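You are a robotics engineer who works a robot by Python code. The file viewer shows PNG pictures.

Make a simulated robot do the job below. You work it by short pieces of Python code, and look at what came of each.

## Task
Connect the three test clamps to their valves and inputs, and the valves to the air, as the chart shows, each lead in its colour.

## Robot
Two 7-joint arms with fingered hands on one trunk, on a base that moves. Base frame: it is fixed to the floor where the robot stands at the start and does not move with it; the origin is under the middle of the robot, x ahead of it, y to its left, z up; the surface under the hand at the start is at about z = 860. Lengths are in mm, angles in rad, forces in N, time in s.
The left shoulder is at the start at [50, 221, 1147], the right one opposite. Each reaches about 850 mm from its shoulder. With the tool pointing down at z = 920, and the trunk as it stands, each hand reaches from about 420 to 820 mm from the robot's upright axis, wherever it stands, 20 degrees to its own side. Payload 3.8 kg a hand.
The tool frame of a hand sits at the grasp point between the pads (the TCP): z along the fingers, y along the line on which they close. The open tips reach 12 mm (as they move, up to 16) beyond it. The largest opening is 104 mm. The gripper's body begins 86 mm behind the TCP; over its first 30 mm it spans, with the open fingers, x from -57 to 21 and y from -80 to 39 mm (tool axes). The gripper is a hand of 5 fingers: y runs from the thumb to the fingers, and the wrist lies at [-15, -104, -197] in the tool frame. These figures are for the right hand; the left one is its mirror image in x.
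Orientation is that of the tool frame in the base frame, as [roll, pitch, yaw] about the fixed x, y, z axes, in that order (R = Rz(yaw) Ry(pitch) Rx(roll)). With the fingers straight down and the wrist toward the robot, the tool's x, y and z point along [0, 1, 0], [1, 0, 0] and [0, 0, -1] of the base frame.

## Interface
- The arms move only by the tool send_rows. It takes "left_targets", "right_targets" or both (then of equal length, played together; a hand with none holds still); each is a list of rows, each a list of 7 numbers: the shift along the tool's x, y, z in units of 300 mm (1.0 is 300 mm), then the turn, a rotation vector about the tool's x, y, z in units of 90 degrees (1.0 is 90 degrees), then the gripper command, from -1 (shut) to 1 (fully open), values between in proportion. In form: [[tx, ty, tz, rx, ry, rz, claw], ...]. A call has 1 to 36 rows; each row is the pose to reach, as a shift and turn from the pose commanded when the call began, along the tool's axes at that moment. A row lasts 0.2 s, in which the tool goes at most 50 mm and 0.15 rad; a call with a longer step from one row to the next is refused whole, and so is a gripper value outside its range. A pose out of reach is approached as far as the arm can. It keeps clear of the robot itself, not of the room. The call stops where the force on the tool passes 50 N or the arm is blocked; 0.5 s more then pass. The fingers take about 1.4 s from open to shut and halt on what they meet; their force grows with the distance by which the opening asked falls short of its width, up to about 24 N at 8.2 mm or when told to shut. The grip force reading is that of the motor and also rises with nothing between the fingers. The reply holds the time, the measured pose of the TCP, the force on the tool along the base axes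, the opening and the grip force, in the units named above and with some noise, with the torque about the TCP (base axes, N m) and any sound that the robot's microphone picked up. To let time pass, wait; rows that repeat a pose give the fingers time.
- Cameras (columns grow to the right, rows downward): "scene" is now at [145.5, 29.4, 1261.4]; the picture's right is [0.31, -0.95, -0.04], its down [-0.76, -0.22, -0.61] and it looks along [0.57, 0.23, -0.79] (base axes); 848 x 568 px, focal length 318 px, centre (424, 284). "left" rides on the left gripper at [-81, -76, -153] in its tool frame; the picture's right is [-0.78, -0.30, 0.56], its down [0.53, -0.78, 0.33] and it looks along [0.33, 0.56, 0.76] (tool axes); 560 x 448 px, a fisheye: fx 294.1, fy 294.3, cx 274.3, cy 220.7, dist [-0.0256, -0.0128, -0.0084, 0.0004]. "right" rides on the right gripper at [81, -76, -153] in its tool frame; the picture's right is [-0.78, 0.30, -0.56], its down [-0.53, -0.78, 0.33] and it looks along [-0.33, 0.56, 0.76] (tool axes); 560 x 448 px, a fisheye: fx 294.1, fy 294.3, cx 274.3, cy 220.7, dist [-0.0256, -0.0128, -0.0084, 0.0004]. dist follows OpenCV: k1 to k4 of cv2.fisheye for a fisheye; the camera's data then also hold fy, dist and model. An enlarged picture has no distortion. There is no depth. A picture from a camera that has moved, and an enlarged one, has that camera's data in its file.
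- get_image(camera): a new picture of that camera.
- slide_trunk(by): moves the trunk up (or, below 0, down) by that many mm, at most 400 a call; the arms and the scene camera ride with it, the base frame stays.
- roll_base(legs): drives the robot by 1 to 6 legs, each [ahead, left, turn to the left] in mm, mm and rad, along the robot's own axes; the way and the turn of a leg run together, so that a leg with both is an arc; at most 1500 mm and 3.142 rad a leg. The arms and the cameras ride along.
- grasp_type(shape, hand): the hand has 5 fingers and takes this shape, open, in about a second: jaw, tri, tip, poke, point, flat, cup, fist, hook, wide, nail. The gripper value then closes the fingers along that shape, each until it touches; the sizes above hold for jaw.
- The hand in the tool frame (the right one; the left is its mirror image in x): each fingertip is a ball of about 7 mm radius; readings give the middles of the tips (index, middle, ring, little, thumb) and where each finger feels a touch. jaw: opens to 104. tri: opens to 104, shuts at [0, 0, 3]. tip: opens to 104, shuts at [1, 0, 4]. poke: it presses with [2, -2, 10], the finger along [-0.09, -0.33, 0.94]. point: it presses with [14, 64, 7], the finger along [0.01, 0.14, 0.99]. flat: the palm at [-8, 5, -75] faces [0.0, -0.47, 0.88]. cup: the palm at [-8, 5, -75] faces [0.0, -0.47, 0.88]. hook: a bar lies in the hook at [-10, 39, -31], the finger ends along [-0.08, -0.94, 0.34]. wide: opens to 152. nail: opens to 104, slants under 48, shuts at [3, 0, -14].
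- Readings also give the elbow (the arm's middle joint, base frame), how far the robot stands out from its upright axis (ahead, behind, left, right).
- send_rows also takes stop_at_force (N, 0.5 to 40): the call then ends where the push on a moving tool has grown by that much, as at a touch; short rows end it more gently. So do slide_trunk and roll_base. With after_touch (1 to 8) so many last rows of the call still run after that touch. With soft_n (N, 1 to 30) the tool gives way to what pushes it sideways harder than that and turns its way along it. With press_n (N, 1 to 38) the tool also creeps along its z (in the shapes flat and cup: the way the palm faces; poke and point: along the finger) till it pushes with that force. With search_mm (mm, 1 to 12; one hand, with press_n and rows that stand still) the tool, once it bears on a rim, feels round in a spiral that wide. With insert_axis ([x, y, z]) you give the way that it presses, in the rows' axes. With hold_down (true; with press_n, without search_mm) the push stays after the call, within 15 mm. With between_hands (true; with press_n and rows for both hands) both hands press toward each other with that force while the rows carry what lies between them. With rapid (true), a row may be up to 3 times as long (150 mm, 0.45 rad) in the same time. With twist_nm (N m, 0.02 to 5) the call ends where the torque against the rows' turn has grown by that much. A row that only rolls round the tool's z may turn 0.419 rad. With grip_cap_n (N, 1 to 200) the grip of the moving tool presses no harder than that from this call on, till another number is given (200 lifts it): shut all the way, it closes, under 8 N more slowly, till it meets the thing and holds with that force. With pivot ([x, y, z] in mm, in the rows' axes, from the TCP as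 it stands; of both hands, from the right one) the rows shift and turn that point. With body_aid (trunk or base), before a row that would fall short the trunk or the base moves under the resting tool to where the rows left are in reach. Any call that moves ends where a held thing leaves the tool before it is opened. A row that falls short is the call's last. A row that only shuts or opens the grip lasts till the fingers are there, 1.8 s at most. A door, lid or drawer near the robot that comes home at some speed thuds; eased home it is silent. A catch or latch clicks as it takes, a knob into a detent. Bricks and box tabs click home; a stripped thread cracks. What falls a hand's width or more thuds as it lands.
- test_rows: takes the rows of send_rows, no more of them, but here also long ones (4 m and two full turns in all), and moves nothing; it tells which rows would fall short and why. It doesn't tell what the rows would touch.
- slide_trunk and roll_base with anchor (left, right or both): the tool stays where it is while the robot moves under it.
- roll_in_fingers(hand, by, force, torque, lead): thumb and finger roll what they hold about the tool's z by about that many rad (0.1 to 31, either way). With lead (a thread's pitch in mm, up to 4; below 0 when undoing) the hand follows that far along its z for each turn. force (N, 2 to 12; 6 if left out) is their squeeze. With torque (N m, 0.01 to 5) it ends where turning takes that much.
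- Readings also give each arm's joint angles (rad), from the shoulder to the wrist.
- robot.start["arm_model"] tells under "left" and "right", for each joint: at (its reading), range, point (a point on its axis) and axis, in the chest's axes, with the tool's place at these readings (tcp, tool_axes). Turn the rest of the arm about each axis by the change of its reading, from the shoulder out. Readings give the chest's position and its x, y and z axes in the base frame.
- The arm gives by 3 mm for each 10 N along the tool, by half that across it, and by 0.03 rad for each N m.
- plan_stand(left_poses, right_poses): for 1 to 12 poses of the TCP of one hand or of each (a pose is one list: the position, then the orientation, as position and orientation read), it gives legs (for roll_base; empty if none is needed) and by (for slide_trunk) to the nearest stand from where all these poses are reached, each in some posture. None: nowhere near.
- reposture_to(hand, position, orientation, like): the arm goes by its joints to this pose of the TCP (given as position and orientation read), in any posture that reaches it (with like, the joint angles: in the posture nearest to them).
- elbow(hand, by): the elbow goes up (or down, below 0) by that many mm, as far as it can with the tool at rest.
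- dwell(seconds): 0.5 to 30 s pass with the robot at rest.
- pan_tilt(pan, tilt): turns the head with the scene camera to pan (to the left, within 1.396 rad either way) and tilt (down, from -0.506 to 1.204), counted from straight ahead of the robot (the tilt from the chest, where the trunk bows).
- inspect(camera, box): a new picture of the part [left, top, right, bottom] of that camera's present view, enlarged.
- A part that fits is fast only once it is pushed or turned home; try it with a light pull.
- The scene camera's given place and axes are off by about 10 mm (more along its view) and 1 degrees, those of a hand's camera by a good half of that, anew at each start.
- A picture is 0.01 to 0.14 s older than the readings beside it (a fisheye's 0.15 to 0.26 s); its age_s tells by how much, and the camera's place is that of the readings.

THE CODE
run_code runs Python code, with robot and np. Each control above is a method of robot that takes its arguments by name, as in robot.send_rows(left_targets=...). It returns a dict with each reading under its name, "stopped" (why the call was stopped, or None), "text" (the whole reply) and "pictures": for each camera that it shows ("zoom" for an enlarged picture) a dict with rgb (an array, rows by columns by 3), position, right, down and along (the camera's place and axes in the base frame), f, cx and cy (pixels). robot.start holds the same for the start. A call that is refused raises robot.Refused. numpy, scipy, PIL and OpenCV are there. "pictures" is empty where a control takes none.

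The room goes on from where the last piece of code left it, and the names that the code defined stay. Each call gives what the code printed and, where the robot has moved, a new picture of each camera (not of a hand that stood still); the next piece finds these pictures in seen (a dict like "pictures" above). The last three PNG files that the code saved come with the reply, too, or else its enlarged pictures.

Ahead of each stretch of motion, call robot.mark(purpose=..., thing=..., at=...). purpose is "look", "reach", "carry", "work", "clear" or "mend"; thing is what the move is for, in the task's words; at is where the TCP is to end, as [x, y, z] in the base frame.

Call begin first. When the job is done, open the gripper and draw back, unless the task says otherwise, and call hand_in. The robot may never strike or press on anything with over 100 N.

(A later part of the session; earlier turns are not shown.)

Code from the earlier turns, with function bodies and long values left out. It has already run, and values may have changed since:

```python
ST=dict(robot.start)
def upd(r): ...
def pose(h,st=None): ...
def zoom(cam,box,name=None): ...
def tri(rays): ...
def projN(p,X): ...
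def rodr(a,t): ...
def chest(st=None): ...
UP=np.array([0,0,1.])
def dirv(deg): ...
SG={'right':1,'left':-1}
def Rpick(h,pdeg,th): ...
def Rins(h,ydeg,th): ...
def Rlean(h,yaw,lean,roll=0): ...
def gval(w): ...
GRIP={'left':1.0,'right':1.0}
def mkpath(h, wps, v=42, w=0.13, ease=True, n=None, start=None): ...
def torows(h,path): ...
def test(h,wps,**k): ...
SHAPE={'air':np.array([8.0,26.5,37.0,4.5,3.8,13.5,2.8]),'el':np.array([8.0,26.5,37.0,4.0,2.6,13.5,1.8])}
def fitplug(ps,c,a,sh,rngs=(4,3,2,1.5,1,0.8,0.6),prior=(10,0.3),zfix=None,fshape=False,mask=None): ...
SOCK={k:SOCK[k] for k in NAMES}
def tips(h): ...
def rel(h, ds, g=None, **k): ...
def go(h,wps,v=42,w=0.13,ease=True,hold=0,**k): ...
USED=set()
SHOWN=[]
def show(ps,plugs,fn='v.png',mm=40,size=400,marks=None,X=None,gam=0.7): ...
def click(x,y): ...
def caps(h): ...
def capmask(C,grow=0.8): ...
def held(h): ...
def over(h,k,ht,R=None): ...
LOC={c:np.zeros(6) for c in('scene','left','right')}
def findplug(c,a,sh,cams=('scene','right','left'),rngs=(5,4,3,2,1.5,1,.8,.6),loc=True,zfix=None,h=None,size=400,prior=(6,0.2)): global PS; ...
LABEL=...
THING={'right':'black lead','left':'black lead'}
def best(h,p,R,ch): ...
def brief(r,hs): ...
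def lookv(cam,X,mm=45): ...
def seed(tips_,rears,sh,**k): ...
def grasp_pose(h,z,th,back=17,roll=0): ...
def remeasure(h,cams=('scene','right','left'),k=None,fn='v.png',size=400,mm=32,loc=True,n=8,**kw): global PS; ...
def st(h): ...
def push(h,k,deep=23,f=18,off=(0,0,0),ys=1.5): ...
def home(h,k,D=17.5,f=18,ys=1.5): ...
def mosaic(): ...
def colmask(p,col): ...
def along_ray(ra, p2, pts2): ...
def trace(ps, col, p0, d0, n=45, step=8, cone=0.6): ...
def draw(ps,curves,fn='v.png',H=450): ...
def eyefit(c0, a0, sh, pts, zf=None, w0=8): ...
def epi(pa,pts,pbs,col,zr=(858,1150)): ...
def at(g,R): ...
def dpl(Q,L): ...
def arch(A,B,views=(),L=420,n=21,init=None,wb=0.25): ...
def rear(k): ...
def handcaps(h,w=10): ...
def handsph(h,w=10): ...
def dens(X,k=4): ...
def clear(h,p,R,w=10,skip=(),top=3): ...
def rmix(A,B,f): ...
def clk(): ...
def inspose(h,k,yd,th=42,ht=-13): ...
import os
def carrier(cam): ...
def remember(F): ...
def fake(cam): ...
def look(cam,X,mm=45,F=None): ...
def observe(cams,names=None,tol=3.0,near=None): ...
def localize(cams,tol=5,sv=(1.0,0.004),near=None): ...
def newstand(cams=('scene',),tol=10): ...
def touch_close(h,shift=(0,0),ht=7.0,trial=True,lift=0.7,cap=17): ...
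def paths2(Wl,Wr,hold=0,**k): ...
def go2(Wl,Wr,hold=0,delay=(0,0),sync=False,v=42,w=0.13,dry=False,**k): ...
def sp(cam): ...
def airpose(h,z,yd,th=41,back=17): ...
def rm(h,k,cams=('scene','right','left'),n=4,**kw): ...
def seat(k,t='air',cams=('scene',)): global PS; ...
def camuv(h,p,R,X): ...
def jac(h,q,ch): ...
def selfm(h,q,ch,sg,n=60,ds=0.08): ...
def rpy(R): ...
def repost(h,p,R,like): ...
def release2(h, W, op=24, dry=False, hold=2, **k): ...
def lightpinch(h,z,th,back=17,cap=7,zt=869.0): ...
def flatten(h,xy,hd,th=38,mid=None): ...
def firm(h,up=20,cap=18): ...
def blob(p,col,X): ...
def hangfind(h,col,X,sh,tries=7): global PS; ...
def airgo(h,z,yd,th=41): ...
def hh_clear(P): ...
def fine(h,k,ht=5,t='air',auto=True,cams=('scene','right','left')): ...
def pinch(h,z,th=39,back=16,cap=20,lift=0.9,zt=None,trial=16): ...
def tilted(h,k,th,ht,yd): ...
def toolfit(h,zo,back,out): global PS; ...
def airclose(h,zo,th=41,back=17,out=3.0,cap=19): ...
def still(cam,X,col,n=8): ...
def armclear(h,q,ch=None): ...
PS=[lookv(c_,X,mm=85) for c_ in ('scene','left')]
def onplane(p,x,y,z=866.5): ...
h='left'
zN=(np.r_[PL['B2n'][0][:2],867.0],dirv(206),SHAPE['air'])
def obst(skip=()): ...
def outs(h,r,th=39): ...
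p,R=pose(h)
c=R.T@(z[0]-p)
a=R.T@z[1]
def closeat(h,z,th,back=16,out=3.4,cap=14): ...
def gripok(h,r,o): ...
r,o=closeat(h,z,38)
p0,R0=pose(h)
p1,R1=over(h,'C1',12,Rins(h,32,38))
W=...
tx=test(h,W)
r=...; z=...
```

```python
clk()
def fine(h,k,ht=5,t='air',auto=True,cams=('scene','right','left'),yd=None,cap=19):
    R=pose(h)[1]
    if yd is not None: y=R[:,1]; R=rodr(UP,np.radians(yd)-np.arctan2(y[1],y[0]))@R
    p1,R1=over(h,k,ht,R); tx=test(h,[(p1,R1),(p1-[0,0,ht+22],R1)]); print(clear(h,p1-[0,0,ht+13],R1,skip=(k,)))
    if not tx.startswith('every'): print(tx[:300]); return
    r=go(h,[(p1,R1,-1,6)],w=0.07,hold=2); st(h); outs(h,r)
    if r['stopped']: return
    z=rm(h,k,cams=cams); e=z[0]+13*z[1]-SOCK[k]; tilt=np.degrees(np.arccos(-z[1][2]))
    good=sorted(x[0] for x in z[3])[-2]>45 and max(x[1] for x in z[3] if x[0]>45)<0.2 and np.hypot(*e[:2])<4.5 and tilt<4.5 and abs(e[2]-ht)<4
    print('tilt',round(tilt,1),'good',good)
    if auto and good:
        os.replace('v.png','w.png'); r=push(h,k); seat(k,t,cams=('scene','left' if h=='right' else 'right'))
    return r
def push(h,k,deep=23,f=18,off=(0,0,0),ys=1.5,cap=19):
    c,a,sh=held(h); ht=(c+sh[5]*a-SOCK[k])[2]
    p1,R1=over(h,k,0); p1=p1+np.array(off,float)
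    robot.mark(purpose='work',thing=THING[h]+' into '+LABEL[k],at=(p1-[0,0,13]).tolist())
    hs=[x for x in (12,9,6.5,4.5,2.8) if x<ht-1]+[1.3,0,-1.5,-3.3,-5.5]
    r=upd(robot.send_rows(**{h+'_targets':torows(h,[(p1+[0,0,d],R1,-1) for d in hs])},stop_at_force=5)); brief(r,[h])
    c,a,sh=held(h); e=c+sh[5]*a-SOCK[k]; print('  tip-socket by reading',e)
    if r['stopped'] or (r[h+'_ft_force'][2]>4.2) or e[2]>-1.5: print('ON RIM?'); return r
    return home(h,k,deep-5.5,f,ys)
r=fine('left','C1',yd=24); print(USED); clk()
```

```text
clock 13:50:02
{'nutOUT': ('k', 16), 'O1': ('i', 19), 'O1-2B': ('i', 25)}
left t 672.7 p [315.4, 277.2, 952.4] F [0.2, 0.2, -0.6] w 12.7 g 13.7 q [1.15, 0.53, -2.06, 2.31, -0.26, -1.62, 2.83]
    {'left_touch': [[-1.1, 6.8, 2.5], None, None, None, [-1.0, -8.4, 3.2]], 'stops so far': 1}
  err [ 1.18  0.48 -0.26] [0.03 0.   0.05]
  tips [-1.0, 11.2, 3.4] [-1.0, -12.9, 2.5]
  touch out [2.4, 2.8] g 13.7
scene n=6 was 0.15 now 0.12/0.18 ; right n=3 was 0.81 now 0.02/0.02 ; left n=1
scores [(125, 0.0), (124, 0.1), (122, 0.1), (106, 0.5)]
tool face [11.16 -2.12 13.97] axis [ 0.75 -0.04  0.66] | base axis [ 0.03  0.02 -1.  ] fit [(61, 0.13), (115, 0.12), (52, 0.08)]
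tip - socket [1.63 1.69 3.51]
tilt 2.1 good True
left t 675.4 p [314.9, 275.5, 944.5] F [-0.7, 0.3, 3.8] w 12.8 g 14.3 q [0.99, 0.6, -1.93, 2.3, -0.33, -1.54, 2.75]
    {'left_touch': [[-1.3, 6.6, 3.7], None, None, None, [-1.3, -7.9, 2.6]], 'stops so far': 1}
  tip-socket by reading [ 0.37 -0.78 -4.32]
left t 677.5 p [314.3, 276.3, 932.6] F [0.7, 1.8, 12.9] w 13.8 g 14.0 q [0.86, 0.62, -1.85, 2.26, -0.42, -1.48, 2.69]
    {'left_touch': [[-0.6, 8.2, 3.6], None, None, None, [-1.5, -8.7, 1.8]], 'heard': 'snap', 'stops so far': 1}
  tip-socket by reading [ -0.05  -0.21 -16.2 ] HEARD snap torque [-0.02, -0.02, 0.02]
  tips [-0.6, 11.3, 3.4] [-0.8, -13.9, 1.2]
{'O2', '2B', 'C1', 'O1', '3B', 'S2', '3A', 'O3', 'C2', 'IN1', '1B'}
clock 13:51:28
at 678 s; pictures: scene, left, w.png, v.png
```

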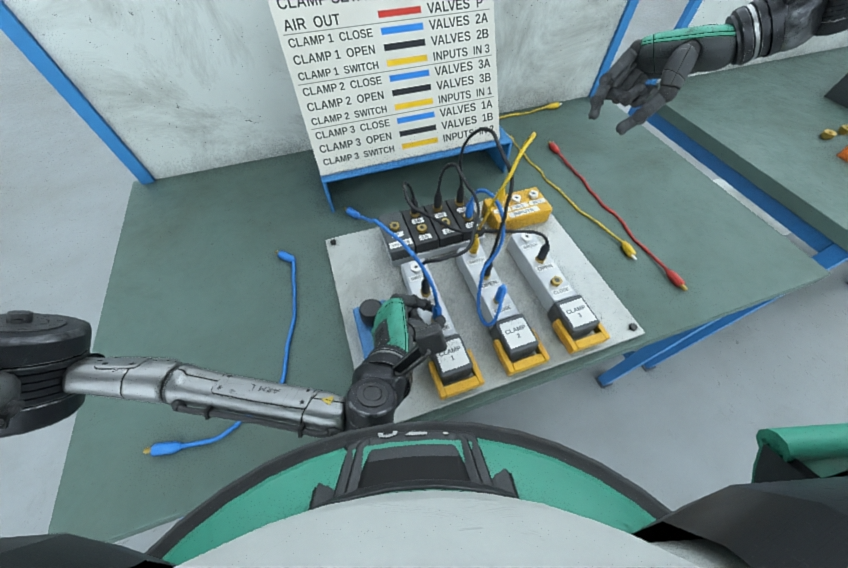

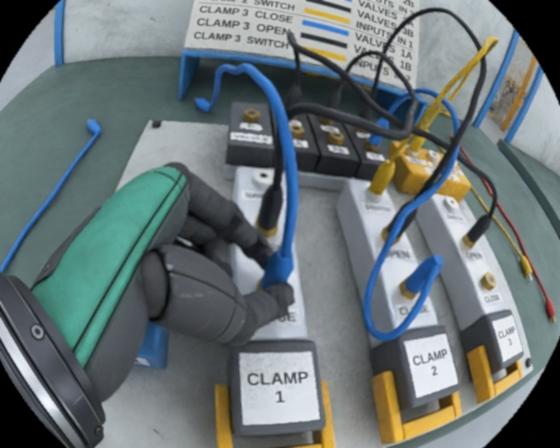

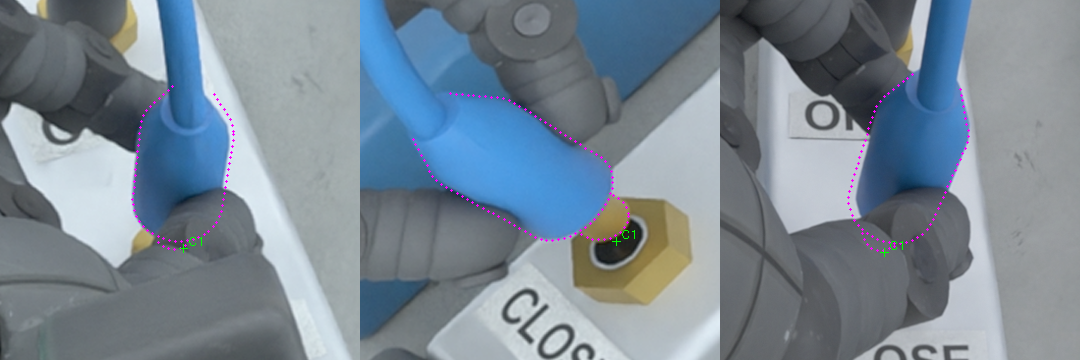

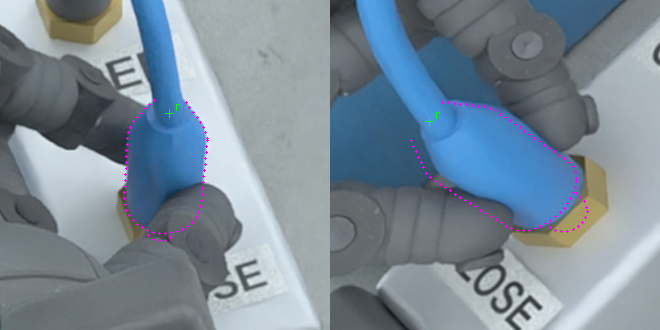

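```python
clk(); h='left'; p0,R0=pose(h); hh=SG[h]*np.cross(UP,dirv(24))
Rs=Rlean(h,-35,10)
W=[(p0-20*hh+[-3,0,20],R0,gval(26),14),([330,350,1010],Rins(h,15,40),gval(26),26),([420,470,1040],Rins(h,-5,25),gval(20),32),([520,500,1020],Rs,gval(10),32)]
tx=test(h,W); print(tx[:200]); print([clear(h,q_[0],q_[1],top=1,skip=('C1',)) for q_ in mkpath(h,W)[::2]])
if tx.startswith('every'):
    r=release2(h,W,op=26)
    X=np.array([570,370,890.]); LOC['left']=np.zeros(6); localize(['scene']); B=[lookv(c_,X,mm=120) for c_ in ('scene','left','right')]; B=[b_ for b_ in B if b_ is not None]
    show(B,[],X=X,size=440,mm=115)
clk()
```

```text
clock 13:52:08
left hand would fall short: row 5, 6, 7, 8, 9, 10, 11 (row 5: joint 4 at its end (1 is at the shoulder); short by 9.0 mm and 0.017 rad; another posture of the arm reaches the last pose; with body_aid 
[{'nutOUT': ('k', 14)}, {'nutOUT': ('k', 29)}, {'KNOB': ('k', 51)}, {'KNOB': ('t', 59)}, {'KNOB': ('t', 81)}, {'KNOB': ('t', 124)}, {'KNOB': ('t', 147)}, {'KNOB': ('t', 175)}, {'nutP': ('i', 181)}]
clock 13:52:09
at 678 s; pictures: scene
```

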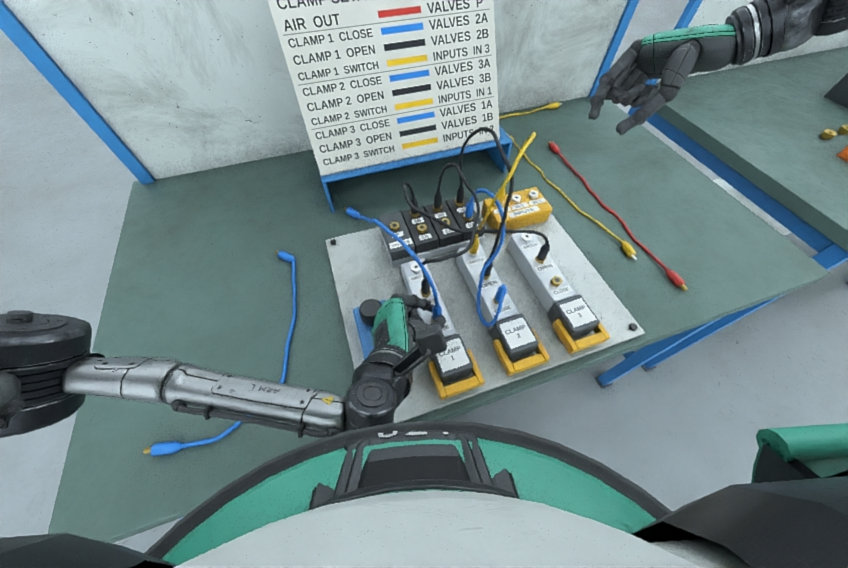

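```python
clk()
for W in ([(p0-20*hh+[0,0,20],R0,gval(26),14),([335,325,980],Rins(h,24,44),gval(26),22),([405,395,995],Rins(h,10,38),gval(24),28),([480,470,1010],Rins(h,-10,20),gval(20),32),([530,490,1020],Rs,gval(10),32)],
          [(p0-20*hh+[0,0,20],R0,gval(26),14),([345,322,975],Rins(h,32,42),gval(26),22),([430,385,985],Rins(h,20,38),gval(24),28),([500,460,1010],Rins(h,-10,20),gval(20),32),([530,490,1020],Rs,gval(10),32)]):
    tx=test(h,W); print(tx[:120]); print([clear(h,q_[0],q_[1],top=1,skip=('C1',)) for q_ in mkpath(h,W)[::2]])
    if tx.startswith('every'): break
if tx.startswith('every'):
    r=release2(h,W,op=26)
    X=np.array([570,370,890.]); LOC['left']=np.zeros(6); LOC['right']=np.zeros(6); LOC['scene']=np.zeros(6); B=[lookv(c_,X,mm=120) for c_ in ('scene','left','right')]; B=[b_ for b_ in B if b_ is not None]
    show(B,[],X=X,size=440,mm=115)
clk()
```

```text
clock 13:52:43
every row is in reach
left fingertips at the last pose, as now bent (base frame): [[539.0, 481.0, 1011.0], [526.0, 502.0
[{'nutOUT': ('k', 14)}, {'nutOUT': ('k', 27)}, {'KNOB': ('k', 34)}, {'KNOB': ('t', 38)}, {'KNOB': ('t', 57)}, {'KNOB': ('t', 100)}, {'KNOB': ('t', 144)}, {'nutP': ('i', 164)}, {'nutP': ('i', 172)}]
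left t 683.1 p [530.3, 487.8, 1020.8] F [-0.5, -0.7, 0.1] w 9.7 g 0.1 q [1.57, 1.16, -1.77, 1.93, 1.15, -0.59, 0.45]
    {'stops so far': 1}
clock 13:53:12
at 683 s; pictures: scene, left, v.png
```

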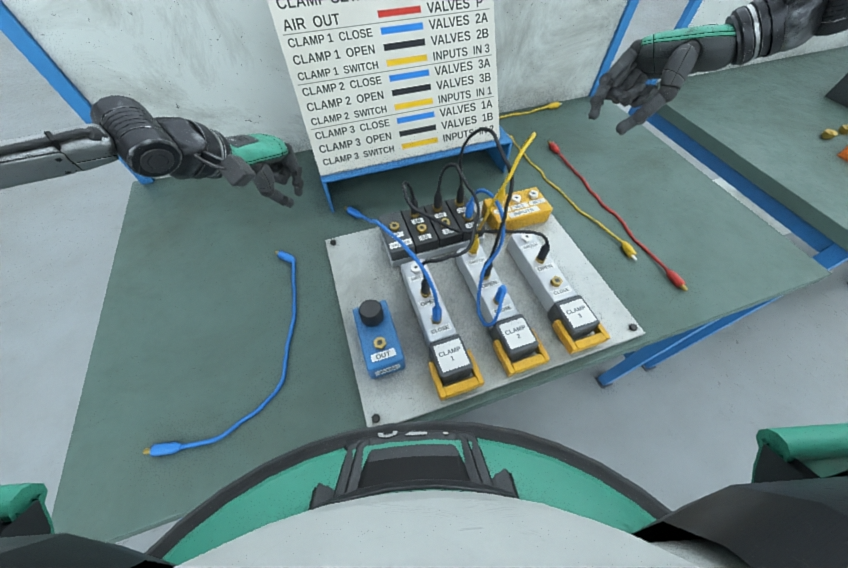

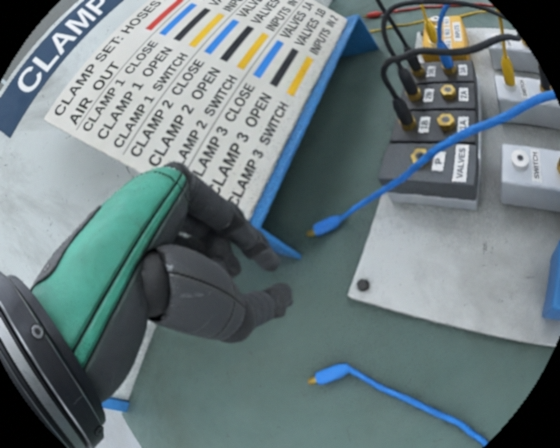

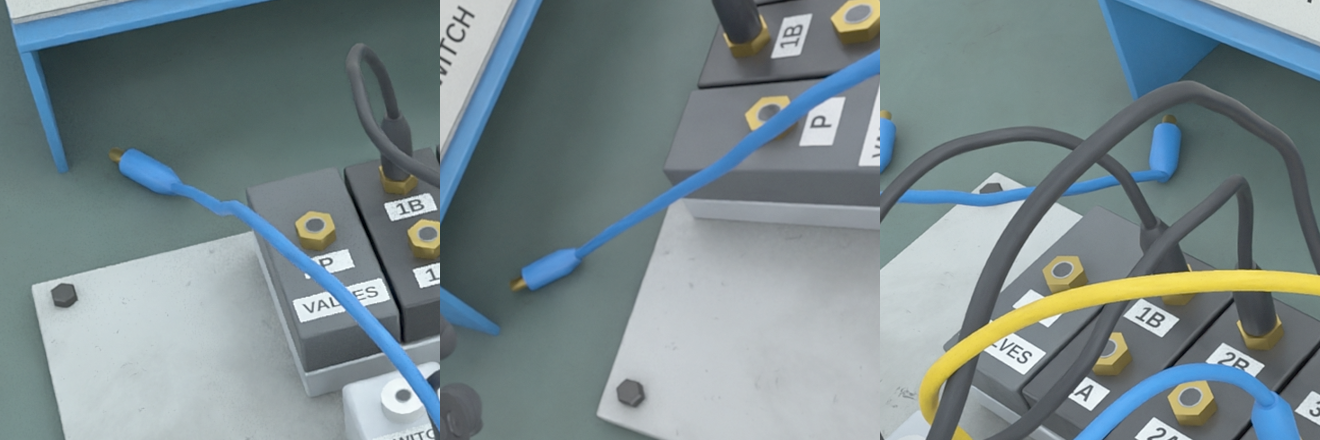

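```python
clk()
def epi2(pts,others):
    out=[]
    for x,y in pts:
        o,d=click(x,y); zs=np.arange(860,1100,0.5); X=o+((zs-o[2])/d[2])[:,None]*d; e=0
        for i,pl in others:
            p,M,size=SHOWN[i]; U=np.stack(projN(p,X),1).astype(float)@M[:,:2].T+M[:,2]+[i*size,0]; e=e+dpl(U,np.array(pl,float))
        j=e.argmin(); out.append(X[j]); print(np.round(X[j]),round(e[j],1))
    return np.array(out)
CB=epi2([(582,254),(610,234),(640,213),(700,178),(770,128),(840,82)],[(0,[(178,188),(222,208),(235,207),(290,250),(350,305),(410,375),(438,410)]),(2,[(1163,177),(1080,187),(980,199),(880,196),(780,200)])])
print(tri([click(112,155),click(514,287),click(1170,117)])); clk()
```

```text
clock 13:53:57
[620. 394. 867.] 1.9
[593. 385. 890.] 1.2
[569. 377. 910.] 3.0
[532. 368. 940.] 0.6
[500. 359. 968.] 1.4
[477. 356. 990.] 1.5
(array([655.44, 430.11, 865.41]), [1.0835923774928784, 0.5363373447326322, 1.5015388575380166])
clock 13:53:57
at 683 s; pictures: none, as the robot has not moved
```

```python
clk(); h='left'
c0=np.array([548,372,927.]); C=np.r_[SOCK['C1'][:2],0]
def arcp(az,r,z): return C+r*dirv(az)+[0,0,z]
az0=np.degrees(np.arctan2(*(c0-C)[[1,0]])); r0=np.linalg.norm((c0-C)[:2]); print(az0,r0)
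Rf=lambda d:Rins(h,-72+d,0)
W=[([548,400,985],Rf(0),gval(15),28),(c0+[0,0,28],Rf(0),gval(15),18),(c0+[0,0,-9],Rf(0),gval(15),12),(arcp(az0+8,r0+3,912),Rf(6),gval(15),14),(arcp(az0+16,r0+8,905),Rf(13),gval(15),14),(arcp(az0+24,r0+12,903),Rf(20),gval(15),12)]
tx=test(h,W); print(tx[:120]); print([clear(h,q_[0],q_[1],w=15,top=1) for q_ in mkpath(h,W)[::3]])
if tx.startswith('every'):
    robot.mark(purpose='mend',thing='blue lead',at=W[-1][0].tolist())
    r=go(h,W,hold=2)
clk()
```

```text
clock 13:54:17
23.003053551878246 253.53606702723167
every row is in reach
left fingertips at the last pose, as now bent (base frame): [[502.0, 458.0, 899.0], [500.0, 476.0,
[{'nutP': ('i', 161)}, {'nutP': ('i', 107)}, {'nutP': ('i', 57)}, {'nutP': ('i', 28)}, {'nutP': ('i', 29)}, {'nutP': ('i', 54)}, {'nutP': ('i', 83)}]
left t 687.8 p [495.0, 468.4, 901.6] F [0.1, -0.2, -1.1] w 15.0 g 0.0 q [1.47, 0.98, -1.93, 1.73, 1.43, -0.48, -0.03]
    {'stops so far': 1}
  err [-0.71  1.27 -1.4 ] [ 0.1  -0.07  0.04]
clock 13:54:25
at 688 s; pictures: scene, left
```

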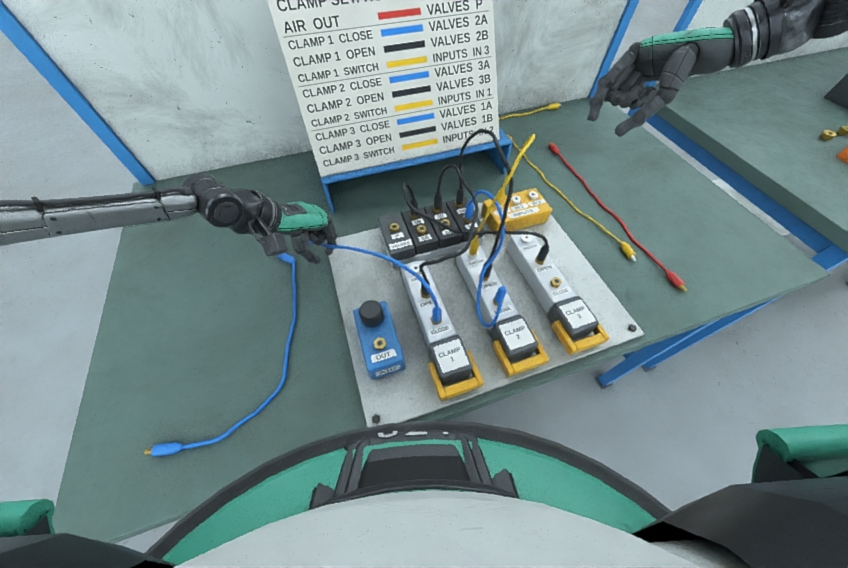

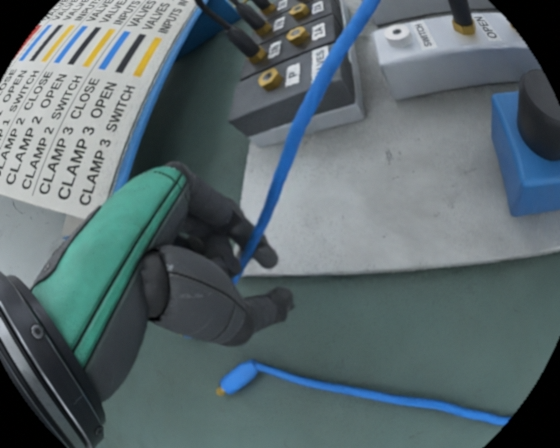

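```python
clk(); p0,R0=pose(h)
robot.mark(purpose='clear',thing='blue lead',at=[545,545,985])
r=go(h,[(p0+[3,-4,25],R0,gval(26),14),(p0+[10,10,70],R0,gval(26),24),([545,545,985],Rlean(h,-70,0,15),gval(26),28)],hold=2)
X=np.array([570,500,875.]); B=[lookv(c_,X,mm=100) for c_ in ('scene','left','right')]; B=[b_ for b_ in B if b_ is not None]
show(B,[],X=X,size=420,mm=95,marks={'x':X}); clk()
```

```text
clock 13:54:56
left t 690.5 p [545.2, 546.0, 986.4] F [0.0, 0.4, -0.4] w 26.0 g 0.0 q [1.44, 0.87, -1.65, 1.11, 2.27, -1.17, -1.02]
    {'stops so far': 1}
  err [0.2 1.  1.4] [ 0.05 -0.03  0.04]
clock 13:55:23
at 691 s; pictures: scene, left, v.png
```

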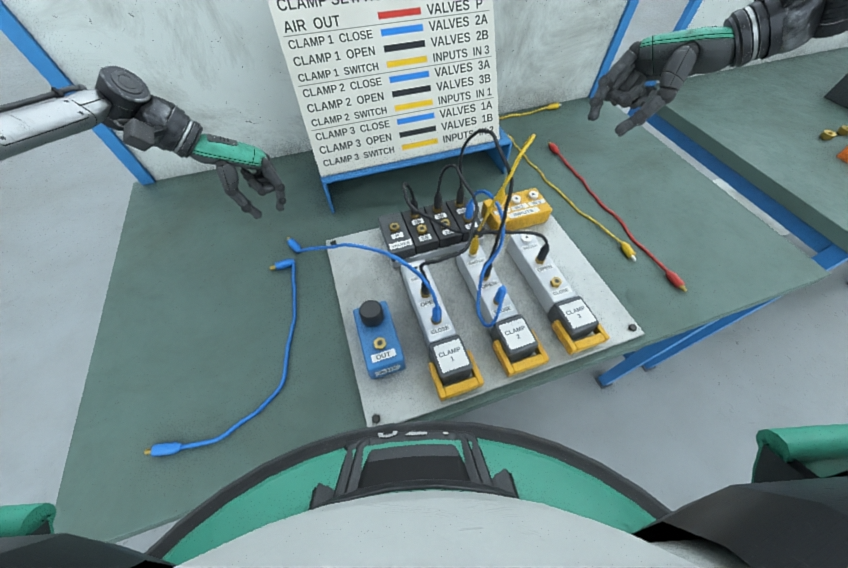

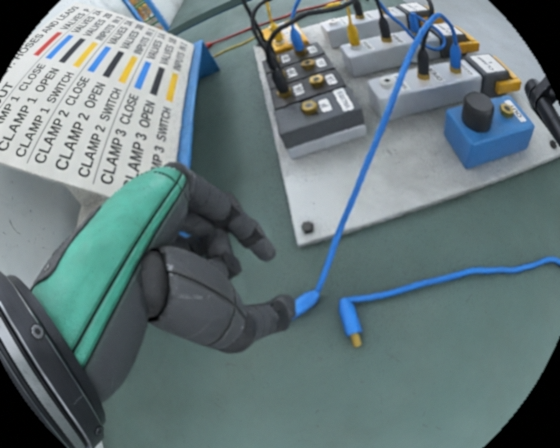

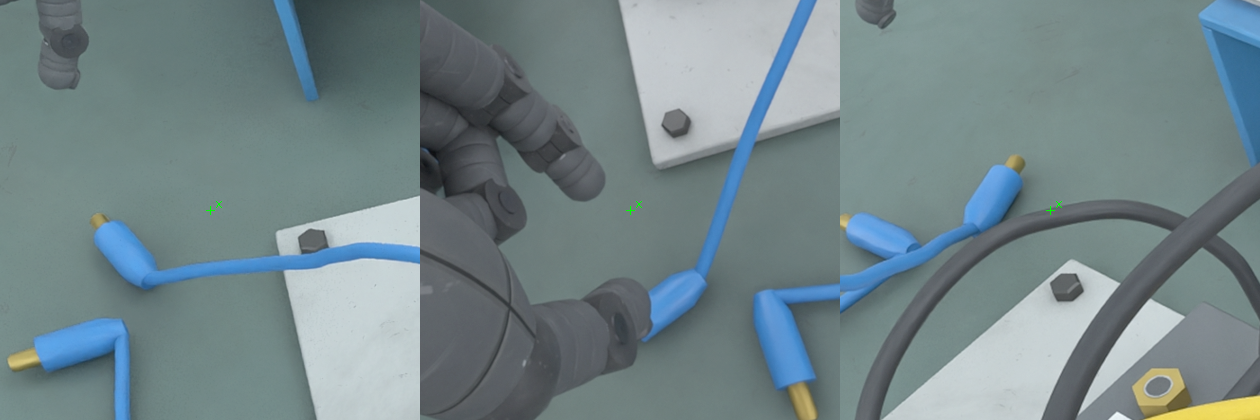

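```python
clk()
c0,a0=seed([(98,217),(1018,159)],[(150,280),(703,277),(974,226)],SHAPE['air'])
z=fitplug(B,c0,a0,SHAPE['air'],rngs=(3,2,1.5,1,.8,.6),prior=(4,0.2),mask=capmask(caps(h))); hd=np.degrees(np.arctan2(z[1][1],z[1][0])); print(z[0],z[1],hd,z[3])
def hoverpick(h,z,th=38,back=16,via=(),ht=5.5,op=25,cams=None):
    global PS
    hd=np.degrees(np.arctan2(z[1][1],z[1][0])); zz=(np.r_[z[0][:2],867.3],dirv(hd),z[2]); tg,Rg,g=grasp_pose(h,zz,th,back); print('cam',np.round(tg+Rg@np.array([88*SG[h],-91,-162])))
    W=list(via)+[(tg+[0,0,45],Rg,gval(op),28),(tg+[0,0,14],Rg,gval(op),14),(tg+[0,0,ht],Rg,gval(op),6)]
    tx=test(h,W)
    if not tx.startswith('every'): print(tx[:300]); return
    robot.mark(purpose='reach',thing=THING[h],at=tg.tolist())
    r=go(h,W,hold=2,grip_cap_n=200); LOC[h]=np.zeros(6)
    z=findplug(zz[0],zz[1],z[2],cams=cams or ('scene',h),h=h,loc=False,size=360); print(tips(h).mean(0),z[0]-back*z[1]); return z
z=hoverpick(h,z); clk()
```

```text
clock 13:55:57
tip (array([581.66, 553.6 , 867.03]), [0.7086895969871345, 0.7086895969872179]) rear (array([541.55, 529.12, 865.78]), [1.4620189486096873, 1.6161234977747176, 2.158963255848777]) len 47.0
[571.39 548.29 866.17] [ 0.85  0.53 -0.  ] 32.09469163496824 [(108, 0.22), (69, 0.18), (126, 0.02)]
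cam [353. 519. 900.]
left t 694.0 p [555.9, 534.7, 875.7] F [-0.8, 0.1, 0.3] w 26.4 g 0.2 q [1.07, 0.99, -1.74, 1.78, -0.24, -0.71, 0.64]
    {'stops so far': 1}
  err [ 0.22 -3.74  0.15] [-0.06  0.34 -0.25]
face [572.54 554.46 867.93] axis [0.7  0.71 0.08] deg 45.4 [(81, 0.13), (50, 0.12)]
[557.66 536.62 873.4 ] [561.34 543.11 866.62]
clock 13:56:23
at 694 s; pictures: scene, left, v.png
```

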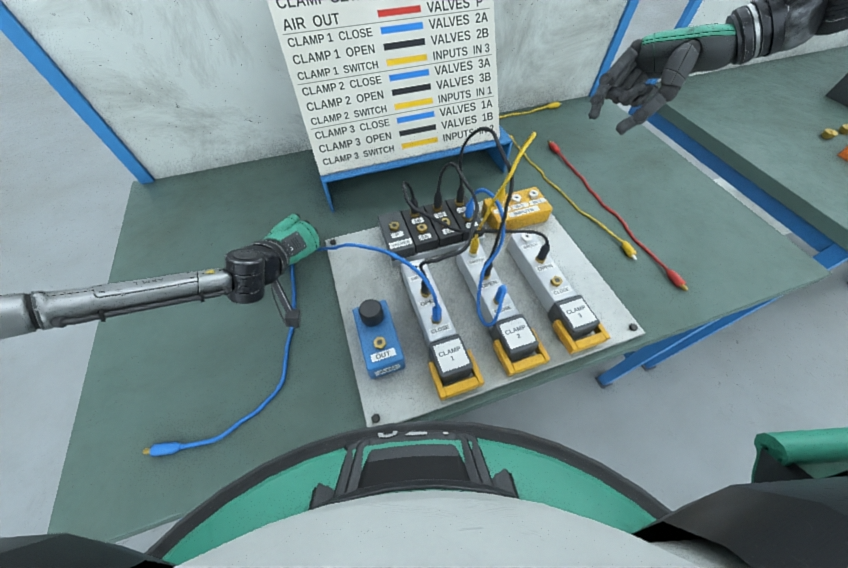

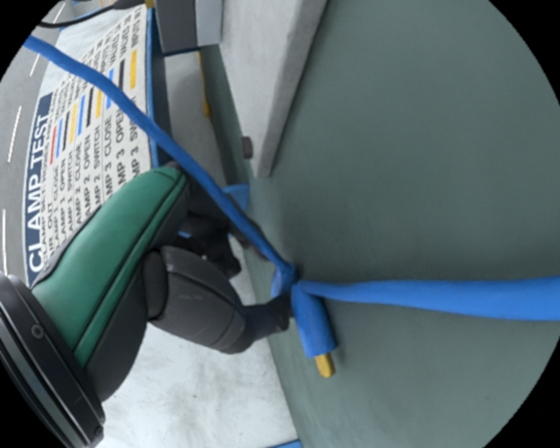

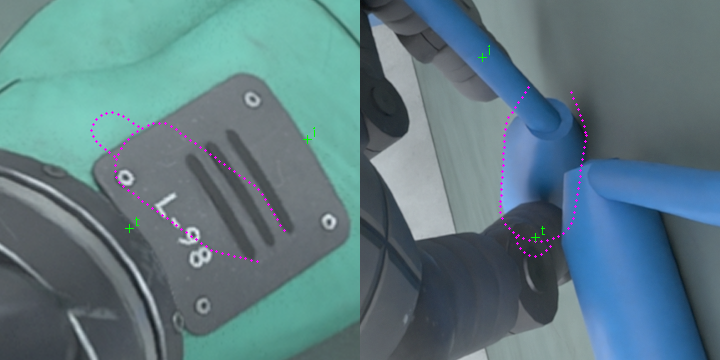

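```python
import inspect as _i
clk()
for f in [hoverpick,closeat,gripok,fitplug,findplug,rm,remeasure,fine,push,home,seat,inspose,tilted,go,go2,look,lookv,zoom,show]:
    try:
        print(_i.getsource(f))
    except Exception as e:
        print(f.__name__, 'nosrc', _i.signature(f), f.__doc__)
```

```text
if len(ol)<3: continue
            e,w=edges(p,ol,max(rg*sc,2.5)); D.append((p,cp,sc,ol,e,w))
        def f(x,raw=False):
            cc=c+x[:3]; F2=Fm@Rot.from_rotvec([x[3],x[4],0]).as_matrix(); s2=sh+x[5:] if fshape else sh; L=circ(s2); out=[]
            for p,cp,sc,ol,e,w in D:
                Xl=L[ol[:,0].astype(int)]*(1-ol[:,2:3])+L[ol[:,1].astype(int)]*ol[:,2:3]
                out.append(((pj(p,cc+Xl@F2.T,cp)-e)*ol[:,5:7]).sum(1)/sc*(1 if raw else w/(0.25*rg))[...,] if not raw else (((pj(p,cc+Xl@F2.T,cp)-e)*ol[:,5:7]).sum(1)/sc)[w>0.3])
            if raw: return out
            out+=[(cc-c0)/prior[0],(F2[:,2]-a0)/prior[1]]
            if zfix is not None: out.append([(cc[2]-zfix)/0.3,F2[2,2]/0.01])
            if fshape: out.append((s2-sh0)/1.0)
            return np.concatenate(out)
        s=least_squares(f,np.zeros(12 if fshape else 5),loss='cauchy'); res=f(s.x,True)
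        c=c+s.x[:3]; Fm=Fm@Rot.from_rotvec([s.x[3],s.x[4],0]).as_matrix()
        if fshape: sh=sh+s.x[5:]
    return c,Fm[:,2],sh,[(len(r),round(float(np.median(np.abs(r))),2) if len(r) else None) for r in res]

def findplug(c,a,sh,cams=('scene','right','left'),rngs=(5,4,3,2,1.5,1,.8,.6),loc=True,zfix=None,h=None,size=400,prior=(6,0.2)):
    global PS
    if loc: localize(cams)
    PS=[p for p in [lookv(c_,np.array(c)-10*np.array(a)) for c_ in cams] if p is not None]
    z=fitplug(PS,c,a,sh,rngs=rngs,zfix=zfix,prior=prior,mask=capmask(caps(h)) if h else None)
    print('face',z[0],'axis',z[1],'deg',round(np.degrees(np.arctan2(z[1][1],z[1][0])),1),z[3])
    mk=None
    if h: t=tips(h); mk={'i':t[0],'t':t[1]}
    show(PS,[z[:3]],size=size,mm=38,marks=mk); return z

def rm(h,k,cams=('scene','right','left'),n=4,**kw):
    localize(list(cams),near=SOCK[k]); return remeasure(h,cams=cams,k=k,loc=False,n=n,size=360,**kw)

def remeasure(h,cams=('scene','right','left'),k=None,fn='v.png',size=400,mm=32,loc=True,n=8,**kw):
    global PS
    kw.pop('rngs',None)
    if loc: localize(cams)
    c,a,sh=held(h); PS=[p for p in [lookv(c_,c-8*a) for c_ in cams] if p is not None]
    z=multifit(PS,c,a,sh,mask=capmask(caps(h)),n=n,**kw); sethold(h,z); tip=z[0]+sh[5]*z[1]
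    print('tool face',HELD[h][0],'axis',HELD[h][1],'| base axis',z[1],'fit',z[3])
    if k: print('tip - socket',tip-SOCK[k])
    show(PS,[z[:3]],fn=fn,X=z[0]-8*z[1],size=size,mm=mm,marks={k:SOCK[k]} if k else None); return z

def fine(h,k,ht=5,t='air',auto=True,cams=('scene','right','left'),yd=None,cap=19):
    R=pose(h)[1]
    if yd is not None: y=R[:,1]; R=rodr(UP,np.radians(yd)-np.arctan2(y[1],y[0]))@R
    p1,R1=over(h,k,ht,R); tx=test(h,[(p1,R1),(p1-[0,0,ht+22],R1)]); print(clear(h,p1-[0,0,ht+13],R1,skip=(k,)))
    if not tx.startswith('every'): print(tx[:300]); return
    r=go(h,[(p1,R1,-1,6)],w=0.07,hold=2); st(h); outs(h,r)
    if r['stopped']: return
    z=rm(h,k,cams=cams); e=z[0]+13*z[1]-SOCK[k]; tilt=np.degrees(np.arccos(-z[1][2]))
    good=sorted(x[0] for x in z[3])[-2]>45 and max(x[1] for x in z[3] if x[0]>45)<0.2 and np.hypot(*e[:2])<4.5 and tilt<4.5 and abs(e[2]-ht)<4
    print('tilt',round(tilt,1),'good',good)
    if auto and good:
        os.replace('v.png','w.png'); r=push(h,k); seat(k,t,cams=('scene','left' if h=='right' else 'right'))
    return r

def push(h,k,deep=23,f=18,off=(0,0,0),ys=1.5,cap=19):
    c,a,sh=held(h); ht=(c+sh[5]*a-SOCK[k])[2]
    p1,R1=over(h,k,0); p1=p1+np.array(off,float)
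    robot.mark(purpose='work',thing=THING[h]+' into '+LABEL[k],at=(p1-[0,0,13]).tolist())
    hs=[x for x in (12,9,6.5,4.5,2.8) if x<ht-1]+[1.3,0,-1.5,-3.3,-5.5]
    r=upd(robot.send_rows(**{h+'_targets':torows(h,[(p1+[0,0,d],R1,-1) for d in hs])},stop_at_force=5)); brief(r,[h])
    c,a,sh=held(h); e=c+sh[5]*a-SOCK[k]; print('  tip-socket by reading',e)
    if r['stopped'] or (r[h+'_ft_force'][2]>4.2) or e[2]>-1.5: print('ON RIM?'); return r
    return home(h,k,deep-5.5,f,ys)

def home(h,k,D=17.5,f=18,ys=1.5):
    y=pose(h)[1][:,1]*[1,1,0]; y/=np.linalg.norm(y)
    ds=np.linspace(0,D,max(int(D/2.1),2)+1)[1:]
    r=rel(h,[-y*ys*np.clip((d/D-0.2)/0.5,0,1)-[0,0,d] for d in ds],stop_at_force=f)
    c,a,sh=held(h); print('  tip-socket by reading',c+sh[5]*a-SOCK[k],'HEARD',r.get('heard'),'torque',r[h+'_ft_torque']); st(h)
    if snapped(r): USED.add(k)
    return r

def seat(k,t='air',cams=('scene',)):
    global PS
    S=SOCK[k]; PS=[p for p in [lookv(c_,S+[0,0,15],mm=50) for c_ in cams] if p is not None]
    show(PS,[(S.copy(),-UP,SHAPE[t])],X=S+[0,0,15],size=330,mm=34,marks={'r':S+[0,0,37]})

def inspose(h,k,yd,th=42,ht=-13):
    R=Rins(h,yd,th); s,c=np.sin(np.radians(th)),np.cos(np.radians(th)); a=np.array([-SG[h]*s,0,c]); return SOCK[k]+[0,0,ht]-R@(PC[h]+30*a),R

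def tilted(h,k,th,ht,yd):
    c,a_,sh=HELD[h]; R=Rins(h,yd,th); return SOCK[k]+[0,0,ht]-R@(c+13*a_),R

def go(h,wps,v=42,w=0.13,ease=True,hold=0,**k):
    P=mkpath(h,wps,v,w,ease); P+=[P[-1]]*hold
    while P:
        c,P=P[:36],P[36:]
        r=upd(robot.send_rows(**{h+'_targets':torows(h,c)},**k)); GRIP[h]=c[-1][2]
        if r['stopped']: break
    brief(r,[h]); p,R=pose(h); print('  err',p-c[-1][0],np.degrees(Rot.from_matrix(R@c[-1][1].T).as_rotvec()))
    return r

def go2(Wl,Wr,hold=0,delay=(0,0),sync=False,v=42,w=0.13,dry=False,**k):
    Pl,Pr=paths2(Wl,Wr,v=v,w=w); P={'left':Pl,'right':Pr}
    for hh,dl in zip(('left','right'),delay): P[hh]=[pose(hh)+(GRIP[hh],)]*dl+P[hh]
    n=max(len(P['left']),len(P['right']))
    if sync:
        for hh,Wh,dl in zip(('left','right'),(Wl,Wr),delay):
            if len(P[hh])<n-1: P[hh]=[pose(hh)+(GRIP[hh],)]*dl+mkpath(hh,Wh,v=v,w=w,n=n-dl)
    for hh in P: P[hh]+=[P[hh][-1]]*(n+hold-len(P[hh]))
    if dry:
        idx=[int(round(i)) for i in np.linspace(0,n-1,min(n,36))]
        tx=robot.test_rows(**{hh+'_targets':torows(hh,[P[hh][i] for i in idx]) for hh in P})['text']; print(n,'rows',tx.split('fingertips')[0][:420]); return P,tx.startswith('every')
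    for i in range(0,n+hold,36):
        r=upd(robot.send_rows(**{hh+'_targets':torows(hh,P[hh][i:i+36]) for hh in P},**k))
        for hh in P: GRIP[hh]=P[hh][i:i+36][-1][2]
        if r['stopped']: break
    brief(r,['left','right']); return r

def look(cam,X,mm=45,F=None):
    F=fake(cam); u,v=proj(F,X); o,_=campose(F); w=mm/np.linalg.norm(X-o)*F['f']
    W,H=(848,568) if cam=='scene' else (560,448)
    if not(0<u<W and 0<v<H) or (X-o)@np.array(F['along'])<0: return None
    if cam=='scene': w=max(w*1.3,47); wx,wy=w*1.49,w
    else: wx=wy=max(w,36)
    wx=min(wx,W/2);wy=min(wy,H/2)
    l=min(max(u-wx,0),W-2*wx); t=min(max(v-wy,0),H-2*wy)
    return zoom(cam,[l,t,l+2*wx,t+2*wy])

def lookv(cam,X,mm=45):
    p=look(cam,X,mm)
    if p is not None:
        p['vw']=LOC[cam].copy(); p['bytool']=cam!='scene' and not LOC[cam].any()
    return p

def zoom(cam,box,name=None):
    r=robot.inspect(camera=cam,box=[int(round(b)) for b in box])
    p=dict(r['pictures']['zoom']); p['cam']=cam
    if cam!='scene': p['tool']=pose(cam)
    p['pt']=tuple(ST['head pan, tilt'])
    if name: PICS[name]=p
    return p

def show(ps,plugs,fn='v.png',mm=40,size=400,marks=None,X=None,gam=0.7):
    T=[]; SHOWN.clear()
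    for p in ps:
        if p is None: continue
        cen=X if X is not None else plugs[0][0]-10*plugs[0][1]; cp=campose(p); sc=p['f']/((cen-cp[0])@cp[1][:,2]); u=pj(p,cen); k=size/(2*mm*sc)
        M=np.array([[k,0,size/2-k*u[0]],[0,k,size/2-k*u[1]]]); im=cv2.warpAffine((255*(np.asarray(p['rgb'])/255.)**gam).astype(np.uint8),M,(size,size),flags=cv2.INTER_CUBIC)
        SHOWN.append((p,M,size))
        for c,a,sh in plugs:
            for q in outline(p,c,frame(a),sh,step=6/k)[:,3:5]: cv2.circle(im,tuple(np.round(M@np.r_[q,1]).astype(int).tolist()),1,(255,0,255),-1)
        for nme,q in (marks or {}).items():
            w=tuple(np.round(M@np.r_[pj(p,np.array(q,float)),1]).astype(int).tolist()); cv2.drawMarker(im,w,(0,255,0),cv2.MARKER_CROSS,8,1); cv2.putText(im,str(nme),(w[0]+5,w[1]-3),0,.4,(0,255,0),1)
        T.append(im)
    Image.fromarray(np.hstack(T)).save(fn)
at 694 s; pictures: none, as the robot has not moved
```

```python
clk()
```

```text
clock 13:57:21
at 694 s; pictures: none, as the robot has not moved
```

```python
h='left'
st(h)
LOC['left']=np.zeros(6)
c0=np.array([571.4,548.3,867.3]); a0=dirv(32)
PS=[p for p in [lookv(c_,c0-10*a0) for c_ in ('left','right','scene')] if p is not None]
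t=tips(h)
show(PS,[(c0,a0,SHAPE['air'])],size=520,mm=45,marks={'i':t[0],'t':t[1]})
print(t)
clk()
```

```text
tips [-0.9, 19.4, 3.6] [0.4, -20.8, 3.2]
[[568.06 519.42 872.72]
 [547.27 553.83 874.08]]
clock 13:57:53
at 694 s; pictures: v.png
```

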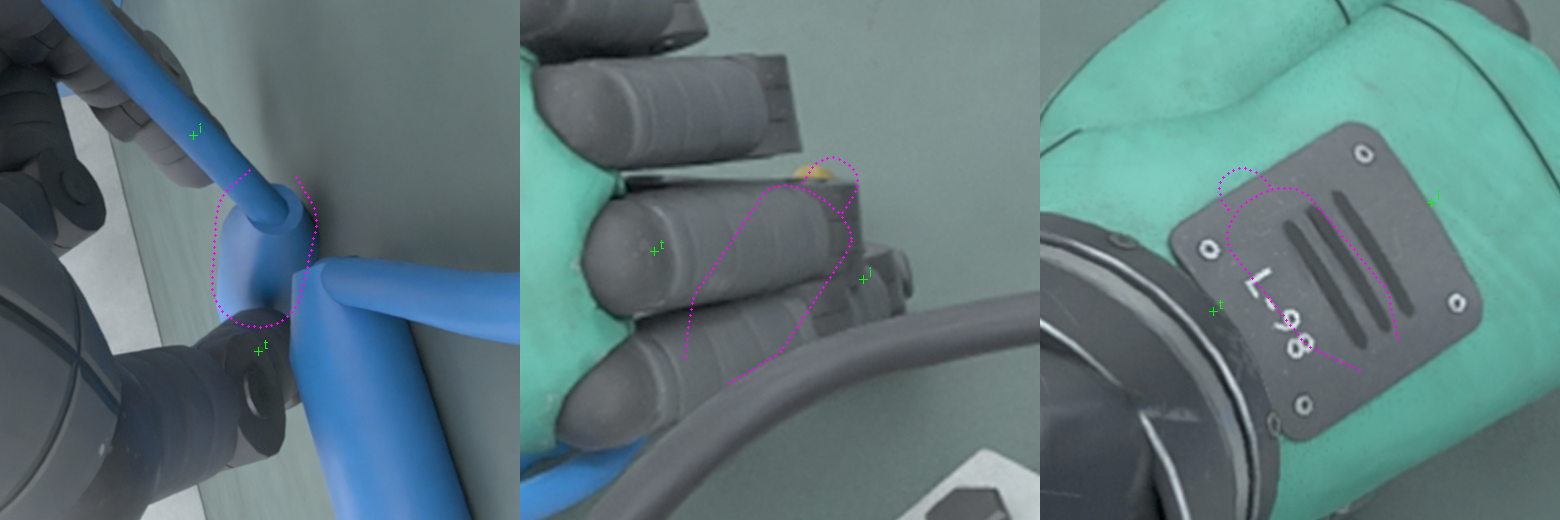

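```python
pl=PS[0]; pr=PS[1]
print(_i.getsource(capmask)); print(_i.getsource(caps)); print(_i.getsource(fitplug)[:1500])
show([pl],[(c0,a0,SHAPE['air'])],size=900,mm=25,marks={'i':t[0],'t':t[1]})
```

```text
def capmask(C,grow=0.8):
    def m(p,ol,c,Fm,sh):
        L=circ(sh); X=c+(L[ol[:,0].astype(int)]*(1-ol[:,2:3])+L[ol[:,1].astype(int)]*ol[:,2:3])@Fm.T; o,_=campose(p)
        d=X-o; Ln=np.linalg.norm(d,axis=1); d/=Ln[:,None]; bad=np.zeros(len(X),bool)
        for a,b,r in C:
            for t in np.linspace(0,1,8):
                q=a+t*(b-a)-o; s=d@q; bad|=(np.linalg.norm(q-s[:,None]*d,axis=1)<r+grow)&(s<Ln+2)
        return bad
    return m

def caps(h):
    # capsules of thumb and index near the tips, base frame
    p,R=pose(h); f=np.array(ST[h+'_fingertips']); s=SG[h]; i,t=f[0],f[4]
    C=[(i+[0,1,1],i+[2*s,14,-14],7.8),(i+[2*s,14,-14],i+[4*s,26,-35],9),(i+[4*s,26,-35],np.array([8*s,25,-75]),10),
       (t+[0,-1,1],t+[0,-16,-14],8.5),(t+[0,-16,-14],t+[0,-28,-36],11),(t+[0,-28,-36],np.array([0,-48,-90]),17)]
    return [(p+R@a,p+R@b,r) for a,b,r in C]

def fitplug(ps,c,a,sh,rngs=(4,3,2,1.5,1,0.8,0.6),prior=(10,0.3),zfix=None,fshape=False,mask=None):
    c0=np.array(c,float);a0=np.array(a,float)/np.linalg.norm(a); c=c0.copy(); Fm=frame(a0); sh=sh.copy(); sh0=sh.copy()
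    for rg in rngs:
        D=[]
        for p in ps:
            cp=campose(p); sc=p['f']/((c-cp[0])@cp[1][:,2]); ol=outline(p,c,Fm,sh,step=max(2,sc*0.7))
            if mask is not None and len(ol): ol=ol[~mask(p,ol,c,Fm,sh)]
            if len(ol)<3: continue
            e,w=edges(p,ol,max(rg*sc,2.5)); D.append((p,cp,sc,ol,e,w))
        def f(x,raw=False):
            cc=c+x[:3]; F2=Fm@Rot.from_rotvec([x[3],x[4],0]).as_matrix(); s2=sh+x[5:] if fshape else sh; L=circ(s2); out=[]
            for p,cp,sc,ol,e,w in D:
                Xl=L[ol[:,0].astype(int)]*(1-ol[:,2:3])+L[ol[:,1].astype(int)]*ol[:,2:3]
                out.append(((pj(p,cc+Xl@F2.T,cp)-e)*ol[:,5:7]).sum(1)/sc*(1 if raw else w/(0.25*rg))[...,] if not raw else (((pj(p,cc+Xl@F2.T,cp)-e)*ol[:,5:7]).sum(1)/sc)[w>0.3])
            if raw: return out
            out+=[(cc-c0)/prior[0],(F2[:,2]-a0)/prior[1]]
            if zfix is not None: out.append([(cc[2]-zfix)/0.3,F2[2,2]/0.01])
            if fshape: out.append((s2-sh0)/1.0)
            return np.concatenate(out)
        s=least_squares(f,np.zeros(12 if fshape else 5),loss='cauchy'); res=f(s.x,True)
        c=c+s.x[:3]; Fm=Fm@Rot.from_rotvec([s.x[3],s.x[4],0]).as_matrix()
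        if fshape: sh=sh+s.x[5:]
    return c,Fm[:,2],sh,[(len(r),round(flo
at 694 s; pictures: v.png
```

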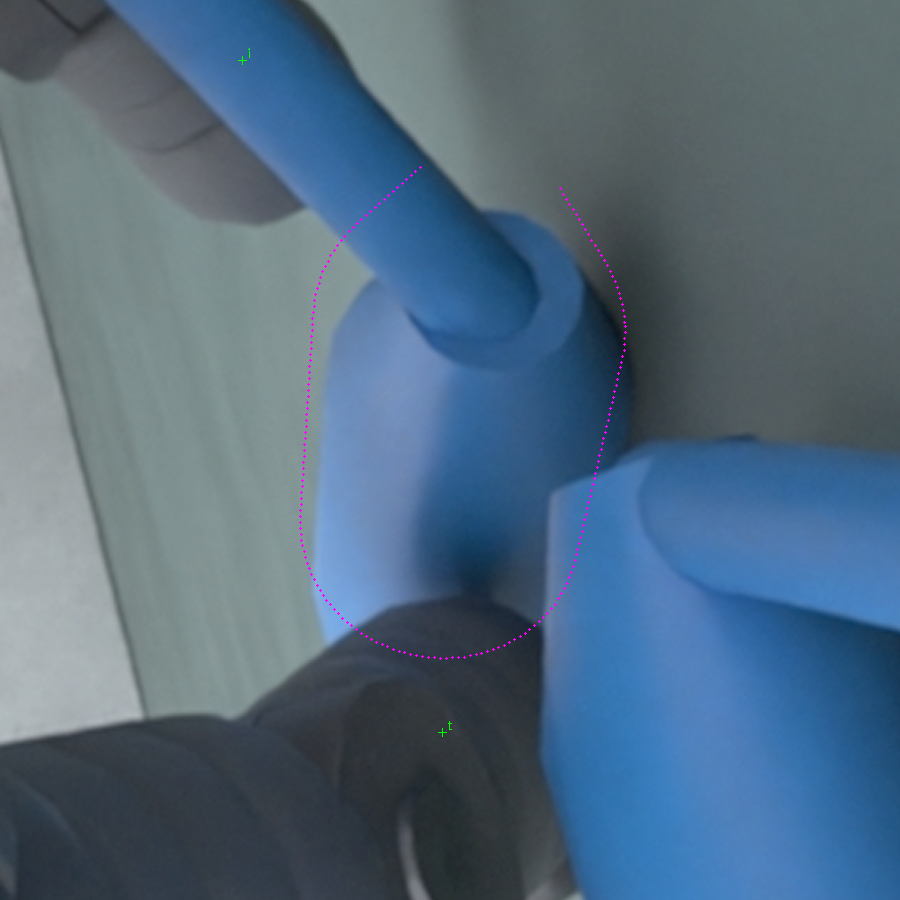

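```python
print(SHAPE)
_,M,_s=SHOWN[0]
cm=capmask(caps(h))
def m2(p,ol,c,Fm,sh):
    bad=cm(p,ol,c,Fm,sh)
    if p is pl:
        q=ol[:,3:5]@M[:,:2].T+M[:,2]
        bad|=(q[:,0]>525)&(q[:,1]>420)
        bad|=(q[:,1]>590)&(q[:,0]>335)
        bad|=(q[:,1]<300)&(q[:,0]>330)&(q[:,0]<500)
    return bad
rear=onplane(pl,*np.linalg.solve(M[:,:2],np.array([497,288])-M[:,2]),867.3) if False else None
res=[]
for hd in (30,34,38,42):
    for dy in (1,3):
        c1=c0+dy*dirv(122)
        z=fitplug([pl],c1,dirv(hd),SHAPE['air'],rngs=(2,1.5,1,.8,.6),zfix=867.3,prior=(4,0.2),mask=m2)
        res.append(z); print(hd,dy,z[0],round(np.degrees(np.arctan2(z[1][1],z[1][0])),1),z[3], z[0]-16*z[1])
z=res[3]
show([pl,pr],[z[:3]],size=700,mm=25,marks={'i':t[0],'t':t[1],'rear':z[0]-SHAPE['air'][4]*z[1]})
```

```text
{'air': array([ 8.1 , 25.7 , 37.  ,  4.15,  4.  , 13.  ,  3.3 ]), 'el': array([ 8.1 , 25.7 , 37.  ,  4.15,  2.8 , 13.  ,  2.1 ])}
30 1 [573.27 551.85 867.09] 32.4 [(44, 0.04)] [559.76 543.28 867.1 ]
30 3 [573.24 551.83 867.09] 32.3 [(44, 0.04)] [559.71 543.28 867.11]
34 1 [573.25 551.83 867.09] 32.2 [(43, 0.03)] [559.71 543.3  867.11]
34 3 [573.25 551.82 867.08] 32.2 [(43, 0.04)] [559.72 543.28 867.11]
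38 1 [573.45 551.85 867.05] 32.3 [(44, 0.04)] [559.93 543.3  867.06]
38 3 [573.46 551.83 867.06] 32.3 [(44, 0.04)] [559.93 543.28 867.07]
42 1 [570.2  552.19 867.31] 56.3 [(33, 0.08)] [561.32 538.88 867.27]
42 3 [573.36 551.82 867.09] 32.2 [(44, 0.03)] [559.82 543.3  867.09]
at 694 s; pictures: v.png
```

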